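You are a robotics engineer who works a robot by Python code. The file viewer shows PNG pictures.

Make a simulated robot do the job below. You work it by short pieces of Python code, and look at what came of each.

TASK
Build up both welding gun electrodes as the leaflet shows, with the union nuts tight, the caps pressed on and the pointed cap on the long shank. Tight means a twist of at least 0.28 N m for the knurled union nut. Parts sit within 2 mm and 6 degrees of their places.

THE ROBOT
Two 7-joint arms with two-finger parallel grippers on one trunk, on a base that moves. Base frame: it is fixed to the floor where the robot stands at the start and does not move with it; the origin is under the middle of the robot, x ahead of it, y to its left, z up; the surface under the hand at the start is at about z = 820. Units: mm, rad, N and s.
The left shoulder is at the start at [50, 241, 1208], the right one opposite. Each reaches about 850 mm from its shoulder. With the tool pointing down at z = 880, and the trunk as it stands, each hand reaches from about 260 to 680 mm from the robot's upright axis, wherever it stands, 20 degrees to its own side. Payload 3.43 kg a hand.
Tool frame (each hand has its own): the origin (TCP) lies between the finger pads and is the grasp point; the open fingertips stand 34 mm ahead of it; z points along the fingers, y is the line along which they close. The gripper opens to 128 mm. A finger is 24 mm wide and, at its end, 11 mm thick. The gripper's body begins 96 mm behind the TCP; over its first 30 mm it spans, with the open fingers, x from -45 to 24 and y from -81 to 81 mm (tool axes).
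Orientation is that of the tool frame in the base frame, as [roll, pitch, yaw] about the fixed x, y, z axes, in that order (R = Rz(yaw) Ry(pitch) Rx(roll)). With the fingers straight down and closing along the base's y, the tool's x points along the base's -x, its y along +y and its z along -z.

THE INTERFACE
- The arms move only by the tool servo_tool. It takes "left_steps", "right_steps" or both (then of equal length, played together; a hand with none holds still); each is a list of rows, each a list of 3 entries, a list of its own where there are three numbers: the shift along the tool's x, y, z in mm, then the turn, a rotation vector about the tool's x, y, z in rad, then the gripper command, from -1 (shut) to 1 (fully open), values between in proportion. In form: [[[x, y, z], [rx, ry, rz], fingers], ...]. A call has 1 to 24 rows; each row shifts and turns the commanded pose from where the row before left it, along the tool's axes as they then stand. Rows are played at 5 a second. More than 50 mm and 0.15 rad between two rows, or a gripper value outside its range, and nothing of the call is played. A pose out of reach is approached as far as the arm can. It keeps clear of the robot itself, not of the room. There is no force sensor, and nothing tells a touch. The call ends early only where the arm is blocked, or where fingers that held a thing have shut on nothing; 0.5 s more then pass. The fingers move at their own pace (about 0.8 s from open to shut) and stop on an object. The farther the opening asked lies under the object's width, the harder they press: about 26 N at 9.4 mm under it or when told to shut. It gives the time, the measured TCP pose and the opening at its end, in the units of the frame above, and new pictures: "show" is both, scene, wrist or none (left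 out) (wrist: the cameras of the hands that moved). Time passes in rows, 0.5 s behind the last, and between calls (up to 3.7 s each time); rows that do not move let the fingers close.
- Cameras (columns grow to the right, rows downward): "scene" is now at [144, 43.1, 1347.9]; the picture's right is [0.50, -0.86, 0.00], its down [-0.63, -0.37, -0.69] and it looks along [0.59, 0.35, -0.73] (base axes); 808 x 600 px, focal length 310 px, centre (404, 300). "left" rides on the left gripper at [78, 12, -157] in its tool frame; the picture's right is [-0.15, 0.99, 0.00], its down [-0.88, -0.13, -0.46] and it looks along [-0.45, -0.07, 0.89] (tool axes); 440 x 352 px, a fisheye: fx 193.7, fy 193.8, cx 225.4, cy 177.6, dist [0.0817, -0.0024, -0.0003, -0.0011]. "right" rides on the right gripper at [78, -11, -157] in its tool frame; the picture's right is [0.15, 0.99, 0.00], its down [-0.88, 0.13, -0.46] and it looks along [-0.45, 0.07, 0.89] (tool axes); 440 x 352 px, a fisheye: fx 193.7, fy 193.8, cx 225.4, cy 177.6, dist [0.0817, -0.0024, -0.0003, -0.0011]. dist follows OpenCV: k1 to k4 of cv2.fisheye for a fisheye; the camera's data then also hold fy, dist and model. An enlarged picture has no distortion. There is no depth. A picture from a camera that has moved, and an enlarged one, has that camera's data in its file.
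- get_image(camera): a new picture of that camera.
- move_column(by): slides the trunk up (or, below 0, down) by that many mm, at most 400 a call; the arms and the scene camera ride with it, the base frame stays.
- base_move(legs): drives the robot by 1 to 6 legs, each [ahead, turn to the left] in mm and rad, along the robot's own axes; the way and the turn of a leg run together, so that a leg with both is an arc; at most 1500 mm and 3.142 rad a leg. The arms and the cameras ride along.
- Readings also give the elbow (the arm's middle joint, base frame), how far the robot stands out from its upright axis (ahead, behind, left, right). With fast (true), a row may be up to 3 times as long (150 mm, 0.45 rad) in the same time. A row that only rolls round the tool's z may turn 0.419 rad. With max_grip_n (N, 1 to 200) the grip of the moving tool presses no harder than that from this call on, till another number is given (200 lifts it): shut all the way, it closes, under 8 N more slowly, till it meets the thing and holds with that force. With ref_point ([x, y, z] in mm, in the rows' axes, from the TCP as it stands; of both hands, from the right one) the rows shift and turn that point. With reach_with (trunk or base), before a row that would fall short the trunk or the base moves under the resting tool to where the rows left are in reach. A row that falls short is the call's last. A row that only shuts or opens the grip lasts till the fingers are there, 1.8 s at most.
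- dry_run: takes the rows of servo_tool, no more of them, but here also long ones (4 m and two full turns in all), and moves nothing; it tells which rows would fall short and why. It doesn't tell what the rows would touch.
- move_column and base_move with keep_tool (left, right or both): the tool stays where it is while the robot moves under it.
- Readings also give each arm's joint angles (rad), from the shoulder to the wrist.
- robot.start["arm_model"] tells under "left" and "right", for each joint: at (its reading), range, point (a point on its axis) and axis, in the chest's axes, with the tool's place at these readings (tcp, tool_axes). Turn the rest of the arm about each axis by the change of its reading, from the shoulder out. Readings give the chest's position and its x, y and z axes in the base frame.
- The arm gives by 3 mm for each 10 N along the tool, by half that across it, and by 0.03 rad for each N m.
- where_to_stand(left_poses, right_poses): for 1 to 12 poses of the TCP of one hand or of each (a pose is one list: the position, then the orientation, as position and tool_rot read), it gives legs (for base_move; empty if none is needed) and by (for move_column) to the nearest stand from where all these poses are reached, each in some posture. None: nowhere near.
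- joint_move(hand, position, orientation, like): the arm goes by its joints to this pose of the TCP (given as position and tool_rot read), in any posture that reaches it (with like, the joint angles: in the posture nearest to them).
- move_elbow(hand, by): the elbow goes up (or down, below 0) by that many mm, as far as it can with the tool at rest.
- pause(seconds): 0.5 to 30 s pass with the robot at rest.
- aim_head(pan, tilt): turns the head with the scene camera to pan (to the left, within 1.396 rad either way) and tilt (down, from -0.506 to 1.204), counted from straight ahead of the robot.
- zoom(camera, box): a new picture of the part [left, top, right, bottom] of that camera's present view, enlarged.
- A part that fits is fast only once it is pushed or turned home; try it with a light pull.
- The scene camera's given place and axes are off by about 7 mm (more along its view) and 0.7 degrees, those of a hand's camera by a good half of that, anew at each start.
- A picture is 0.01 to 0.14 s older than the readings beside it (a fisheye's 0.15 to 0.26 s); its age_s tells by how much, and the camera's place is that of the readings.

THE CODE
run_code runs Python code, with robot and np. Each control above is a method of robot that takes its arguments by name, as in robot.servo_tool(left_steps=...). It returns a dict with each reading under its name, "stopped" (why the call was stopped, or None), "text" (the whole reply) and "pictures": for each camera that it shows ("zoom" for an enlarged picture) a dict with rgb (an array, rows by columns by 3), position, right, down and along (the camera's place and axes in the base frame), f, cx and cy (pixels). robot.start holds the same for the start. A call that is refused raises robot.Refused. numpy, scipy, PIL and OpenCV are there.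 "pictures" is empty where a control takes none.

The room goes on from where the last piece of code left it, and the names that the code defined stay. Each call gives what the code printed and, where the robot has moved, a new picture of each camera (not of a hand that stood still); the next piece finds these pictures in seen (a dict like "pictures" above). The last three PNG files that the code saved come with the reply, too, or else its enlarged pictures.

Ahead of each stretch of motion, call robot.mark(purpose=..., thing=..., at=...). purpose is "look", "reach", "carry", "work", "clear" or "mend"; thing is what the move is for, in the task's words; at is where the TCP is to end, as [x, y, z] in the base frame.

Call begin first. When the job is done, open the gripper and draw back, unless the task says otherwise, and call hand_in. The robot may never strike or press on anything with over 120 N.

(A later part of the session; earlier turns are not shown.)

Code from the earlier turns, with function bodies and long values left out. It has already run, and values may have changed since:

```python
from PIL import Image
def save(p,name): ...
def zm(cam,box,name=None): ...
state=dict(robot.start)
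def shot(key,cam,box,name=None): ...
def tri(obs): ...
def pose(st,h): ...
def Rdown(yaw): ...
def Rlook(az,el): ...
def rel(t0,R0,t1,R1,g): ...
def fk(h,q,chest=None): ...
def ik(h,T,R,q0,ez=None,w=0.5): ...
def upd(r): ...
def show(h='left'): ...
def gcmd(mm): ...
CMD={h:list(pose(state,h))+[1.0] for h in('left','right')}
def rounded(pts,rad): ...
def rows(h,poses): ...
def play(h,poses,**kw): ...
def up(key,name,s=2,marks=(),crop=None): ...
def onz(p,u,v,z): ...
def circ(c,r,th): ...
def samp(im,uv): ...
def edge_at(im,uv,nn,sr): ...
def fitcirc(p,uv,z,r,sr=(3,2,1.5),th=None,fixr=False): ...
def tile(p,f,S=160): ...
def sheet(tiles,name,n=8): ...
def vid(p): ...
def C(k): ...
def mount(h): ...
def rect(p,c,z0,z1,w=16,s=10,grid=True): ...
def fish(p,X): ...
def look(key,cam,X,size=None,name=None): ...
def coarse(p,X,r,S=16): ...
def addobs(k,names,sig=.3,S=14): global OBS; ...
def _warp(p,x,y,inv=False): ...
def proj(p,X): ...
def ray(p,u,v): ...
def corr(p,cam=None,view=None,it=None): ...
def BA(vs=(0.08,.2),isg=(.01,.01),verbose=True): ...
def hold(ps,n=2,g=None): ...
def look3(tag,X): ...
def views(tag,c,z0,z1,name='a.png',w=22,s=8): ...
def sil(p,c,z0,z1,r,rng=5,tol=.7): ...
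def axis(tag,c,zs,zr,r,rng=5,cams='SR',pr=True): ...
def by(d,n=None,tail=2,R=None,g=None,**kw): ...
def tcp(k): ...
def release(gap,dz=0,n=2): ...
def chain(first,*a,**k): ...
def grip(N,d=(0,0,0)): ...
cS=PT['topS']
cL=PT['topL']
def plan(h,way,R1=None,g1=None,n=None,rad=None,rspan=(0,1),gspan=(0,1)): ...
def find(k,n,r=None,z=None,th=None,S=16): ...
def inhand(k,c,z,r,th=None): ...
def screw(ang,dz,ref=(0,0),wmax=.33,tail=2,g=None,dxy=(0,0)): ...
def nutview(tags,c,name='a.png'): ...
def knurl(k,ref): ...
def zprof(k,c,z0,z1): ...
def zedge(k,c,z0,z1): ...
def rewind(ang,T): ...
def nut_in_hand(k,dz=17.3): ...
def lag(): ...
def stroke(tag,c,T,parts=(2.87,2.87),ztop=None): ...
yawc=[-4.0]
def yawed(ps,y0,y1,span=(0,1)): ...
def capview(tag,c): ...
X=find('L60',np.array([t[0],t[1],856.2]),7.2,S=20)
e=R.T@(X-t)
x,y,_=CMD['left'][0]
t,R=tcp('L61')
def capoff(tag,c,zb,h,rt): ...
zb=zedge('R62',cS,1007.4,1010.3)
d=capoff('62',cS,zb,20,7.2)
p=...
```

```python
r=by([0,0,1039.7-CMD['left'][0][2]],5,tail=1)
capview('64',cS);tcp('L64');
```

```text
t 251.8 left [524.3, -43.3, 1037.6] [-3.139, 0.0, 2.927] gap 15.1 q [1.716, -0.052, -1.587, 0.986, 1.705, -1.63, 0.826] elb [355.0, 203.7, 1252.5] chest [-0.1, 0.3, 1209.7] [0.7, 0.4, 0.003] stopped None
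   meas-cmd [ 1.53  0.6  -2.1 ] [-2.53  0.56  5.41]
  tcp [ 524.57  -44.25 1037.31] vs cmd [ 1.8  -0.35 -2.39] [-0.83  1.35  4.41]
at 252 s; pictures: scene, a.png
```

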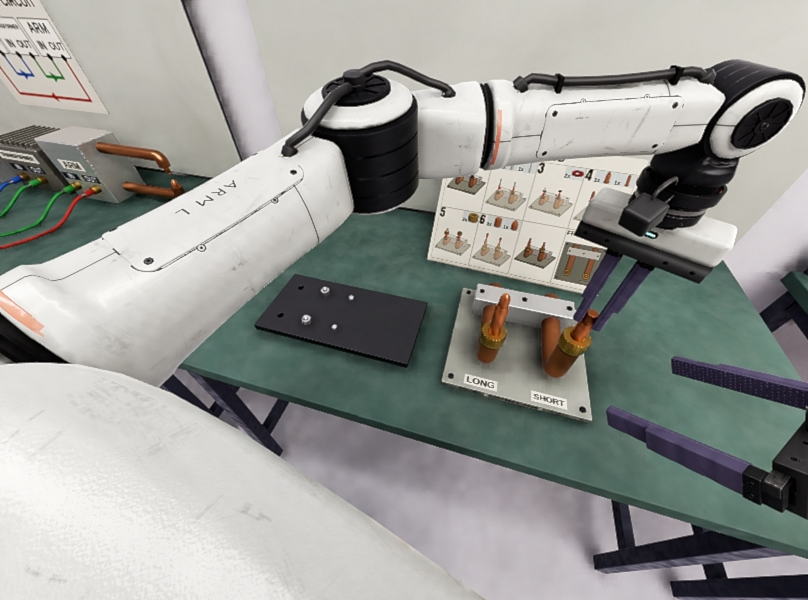

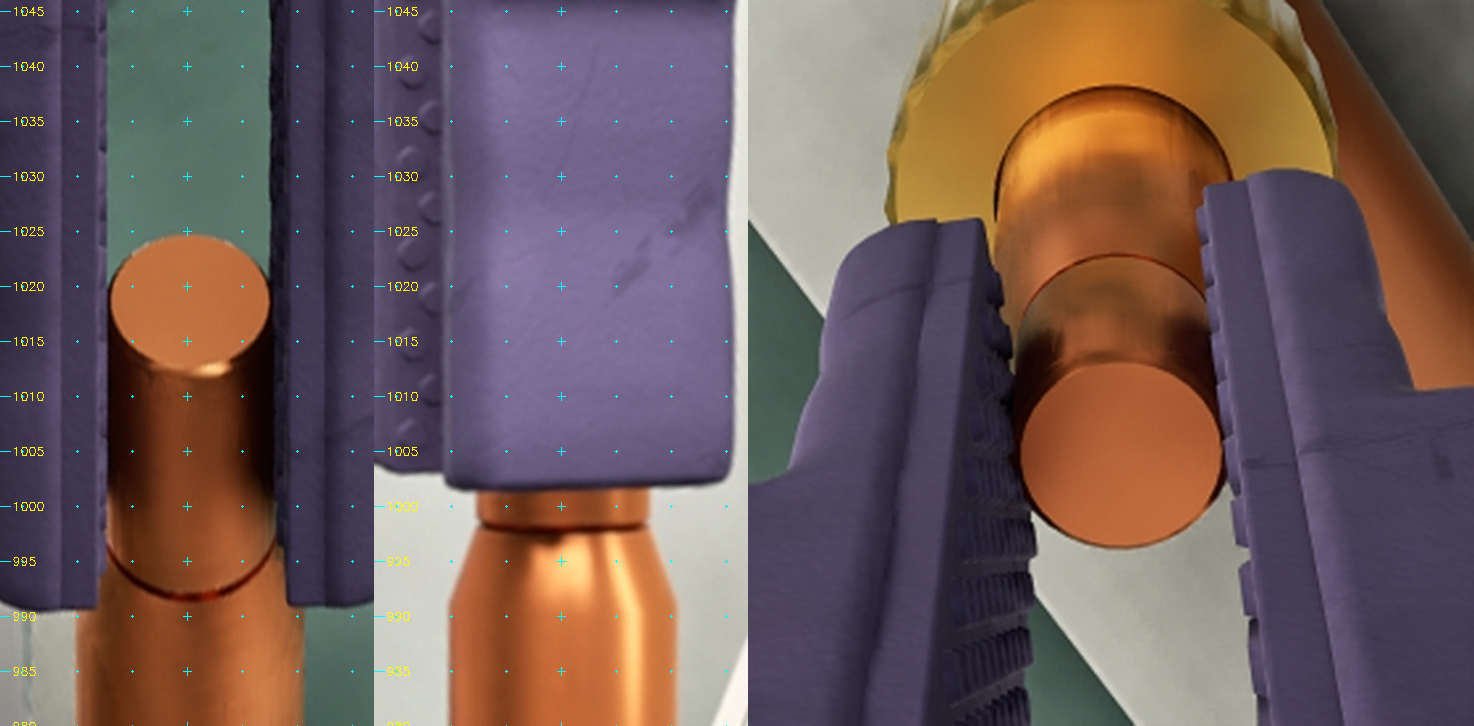

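```python
robot.mark(purpose="clear",thing="flat cap",at=[450,30,1165])
ps=chain(release(40,-1.5,1),[(523,-44,1125),(450,30,1165)],g1=1.0,rad=[45],n=11,gspan=(.2,1))
d=robot.dry_run(left_steps=rows('left',ps))['text'];print(d);assert 'every row' in d
r=play('left',hold(ps,1))
shot('S65','scene',[440,265,630,425],'b.png')
look('R65L','right',cL+[0,0,45]);look('R65S','right',cS+[0,0,28])
Image.fromarray(np.hstack([rect(C('R65L'),cL,895,1030,28,6)[0],rect(C('R65S'),cS,895,1030,28,6)[0]])).save('a.png')
```

```text
every row is in reach
t 254.6 left [450.4, 30.1, 1165.9] [3.142, 0.004, 2.926] gap 128.1 q [1.977, 0.244, -1.508, 1.403, 1.937, -1.785, 0.995] elb [329.2, 300.2, 1330.8] chest [-0.6, 0.5, 1207.6] [0.7, 0.4, 0.003] stopped None
   meas-cmd [0.4 0.1 0.9] [-1.26 -3.82  4.41]
at 255 s; pictures: scene, left, b.png, a.png
```

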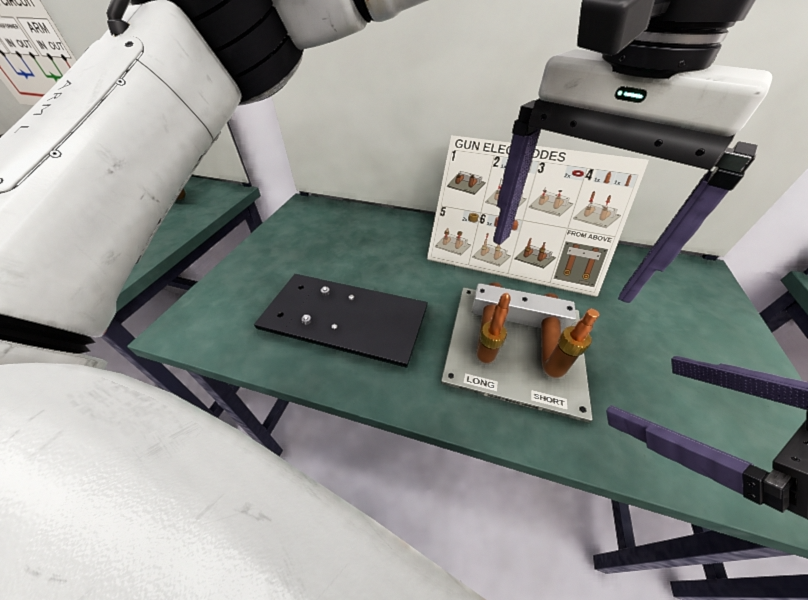

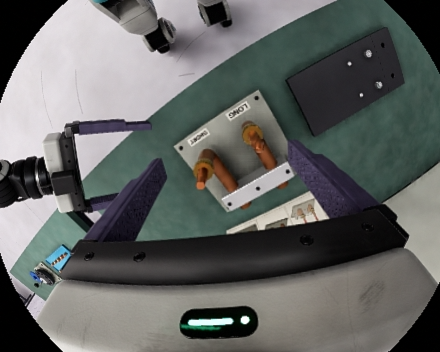

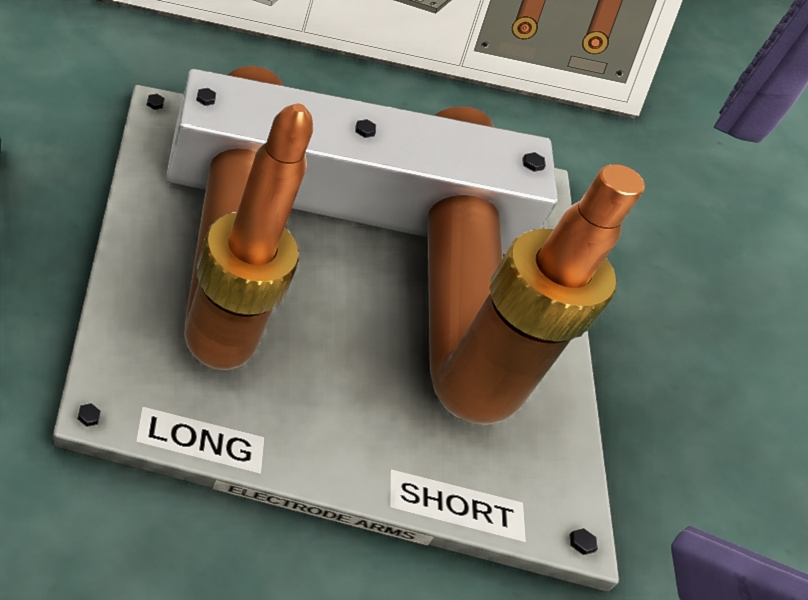

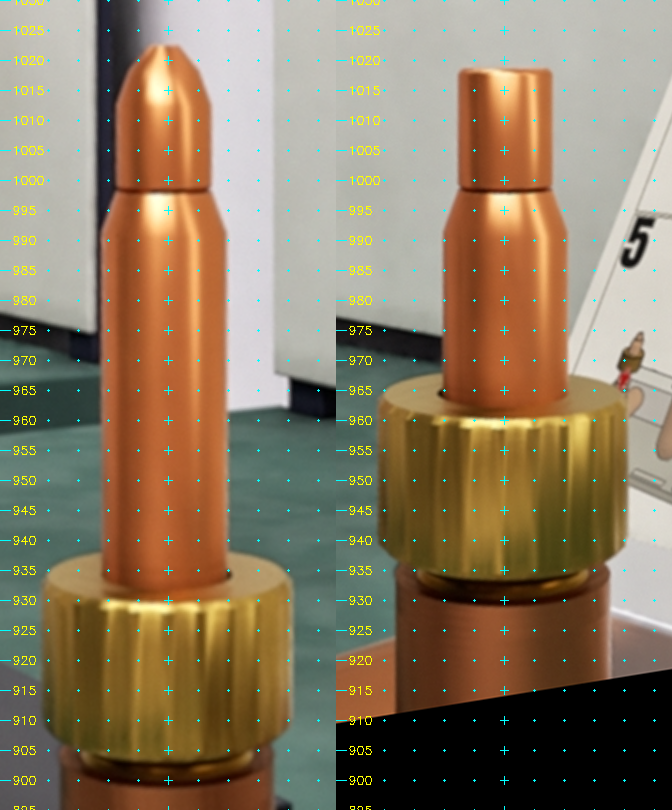

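Request:
hand_in()

```text
Handed in.
```

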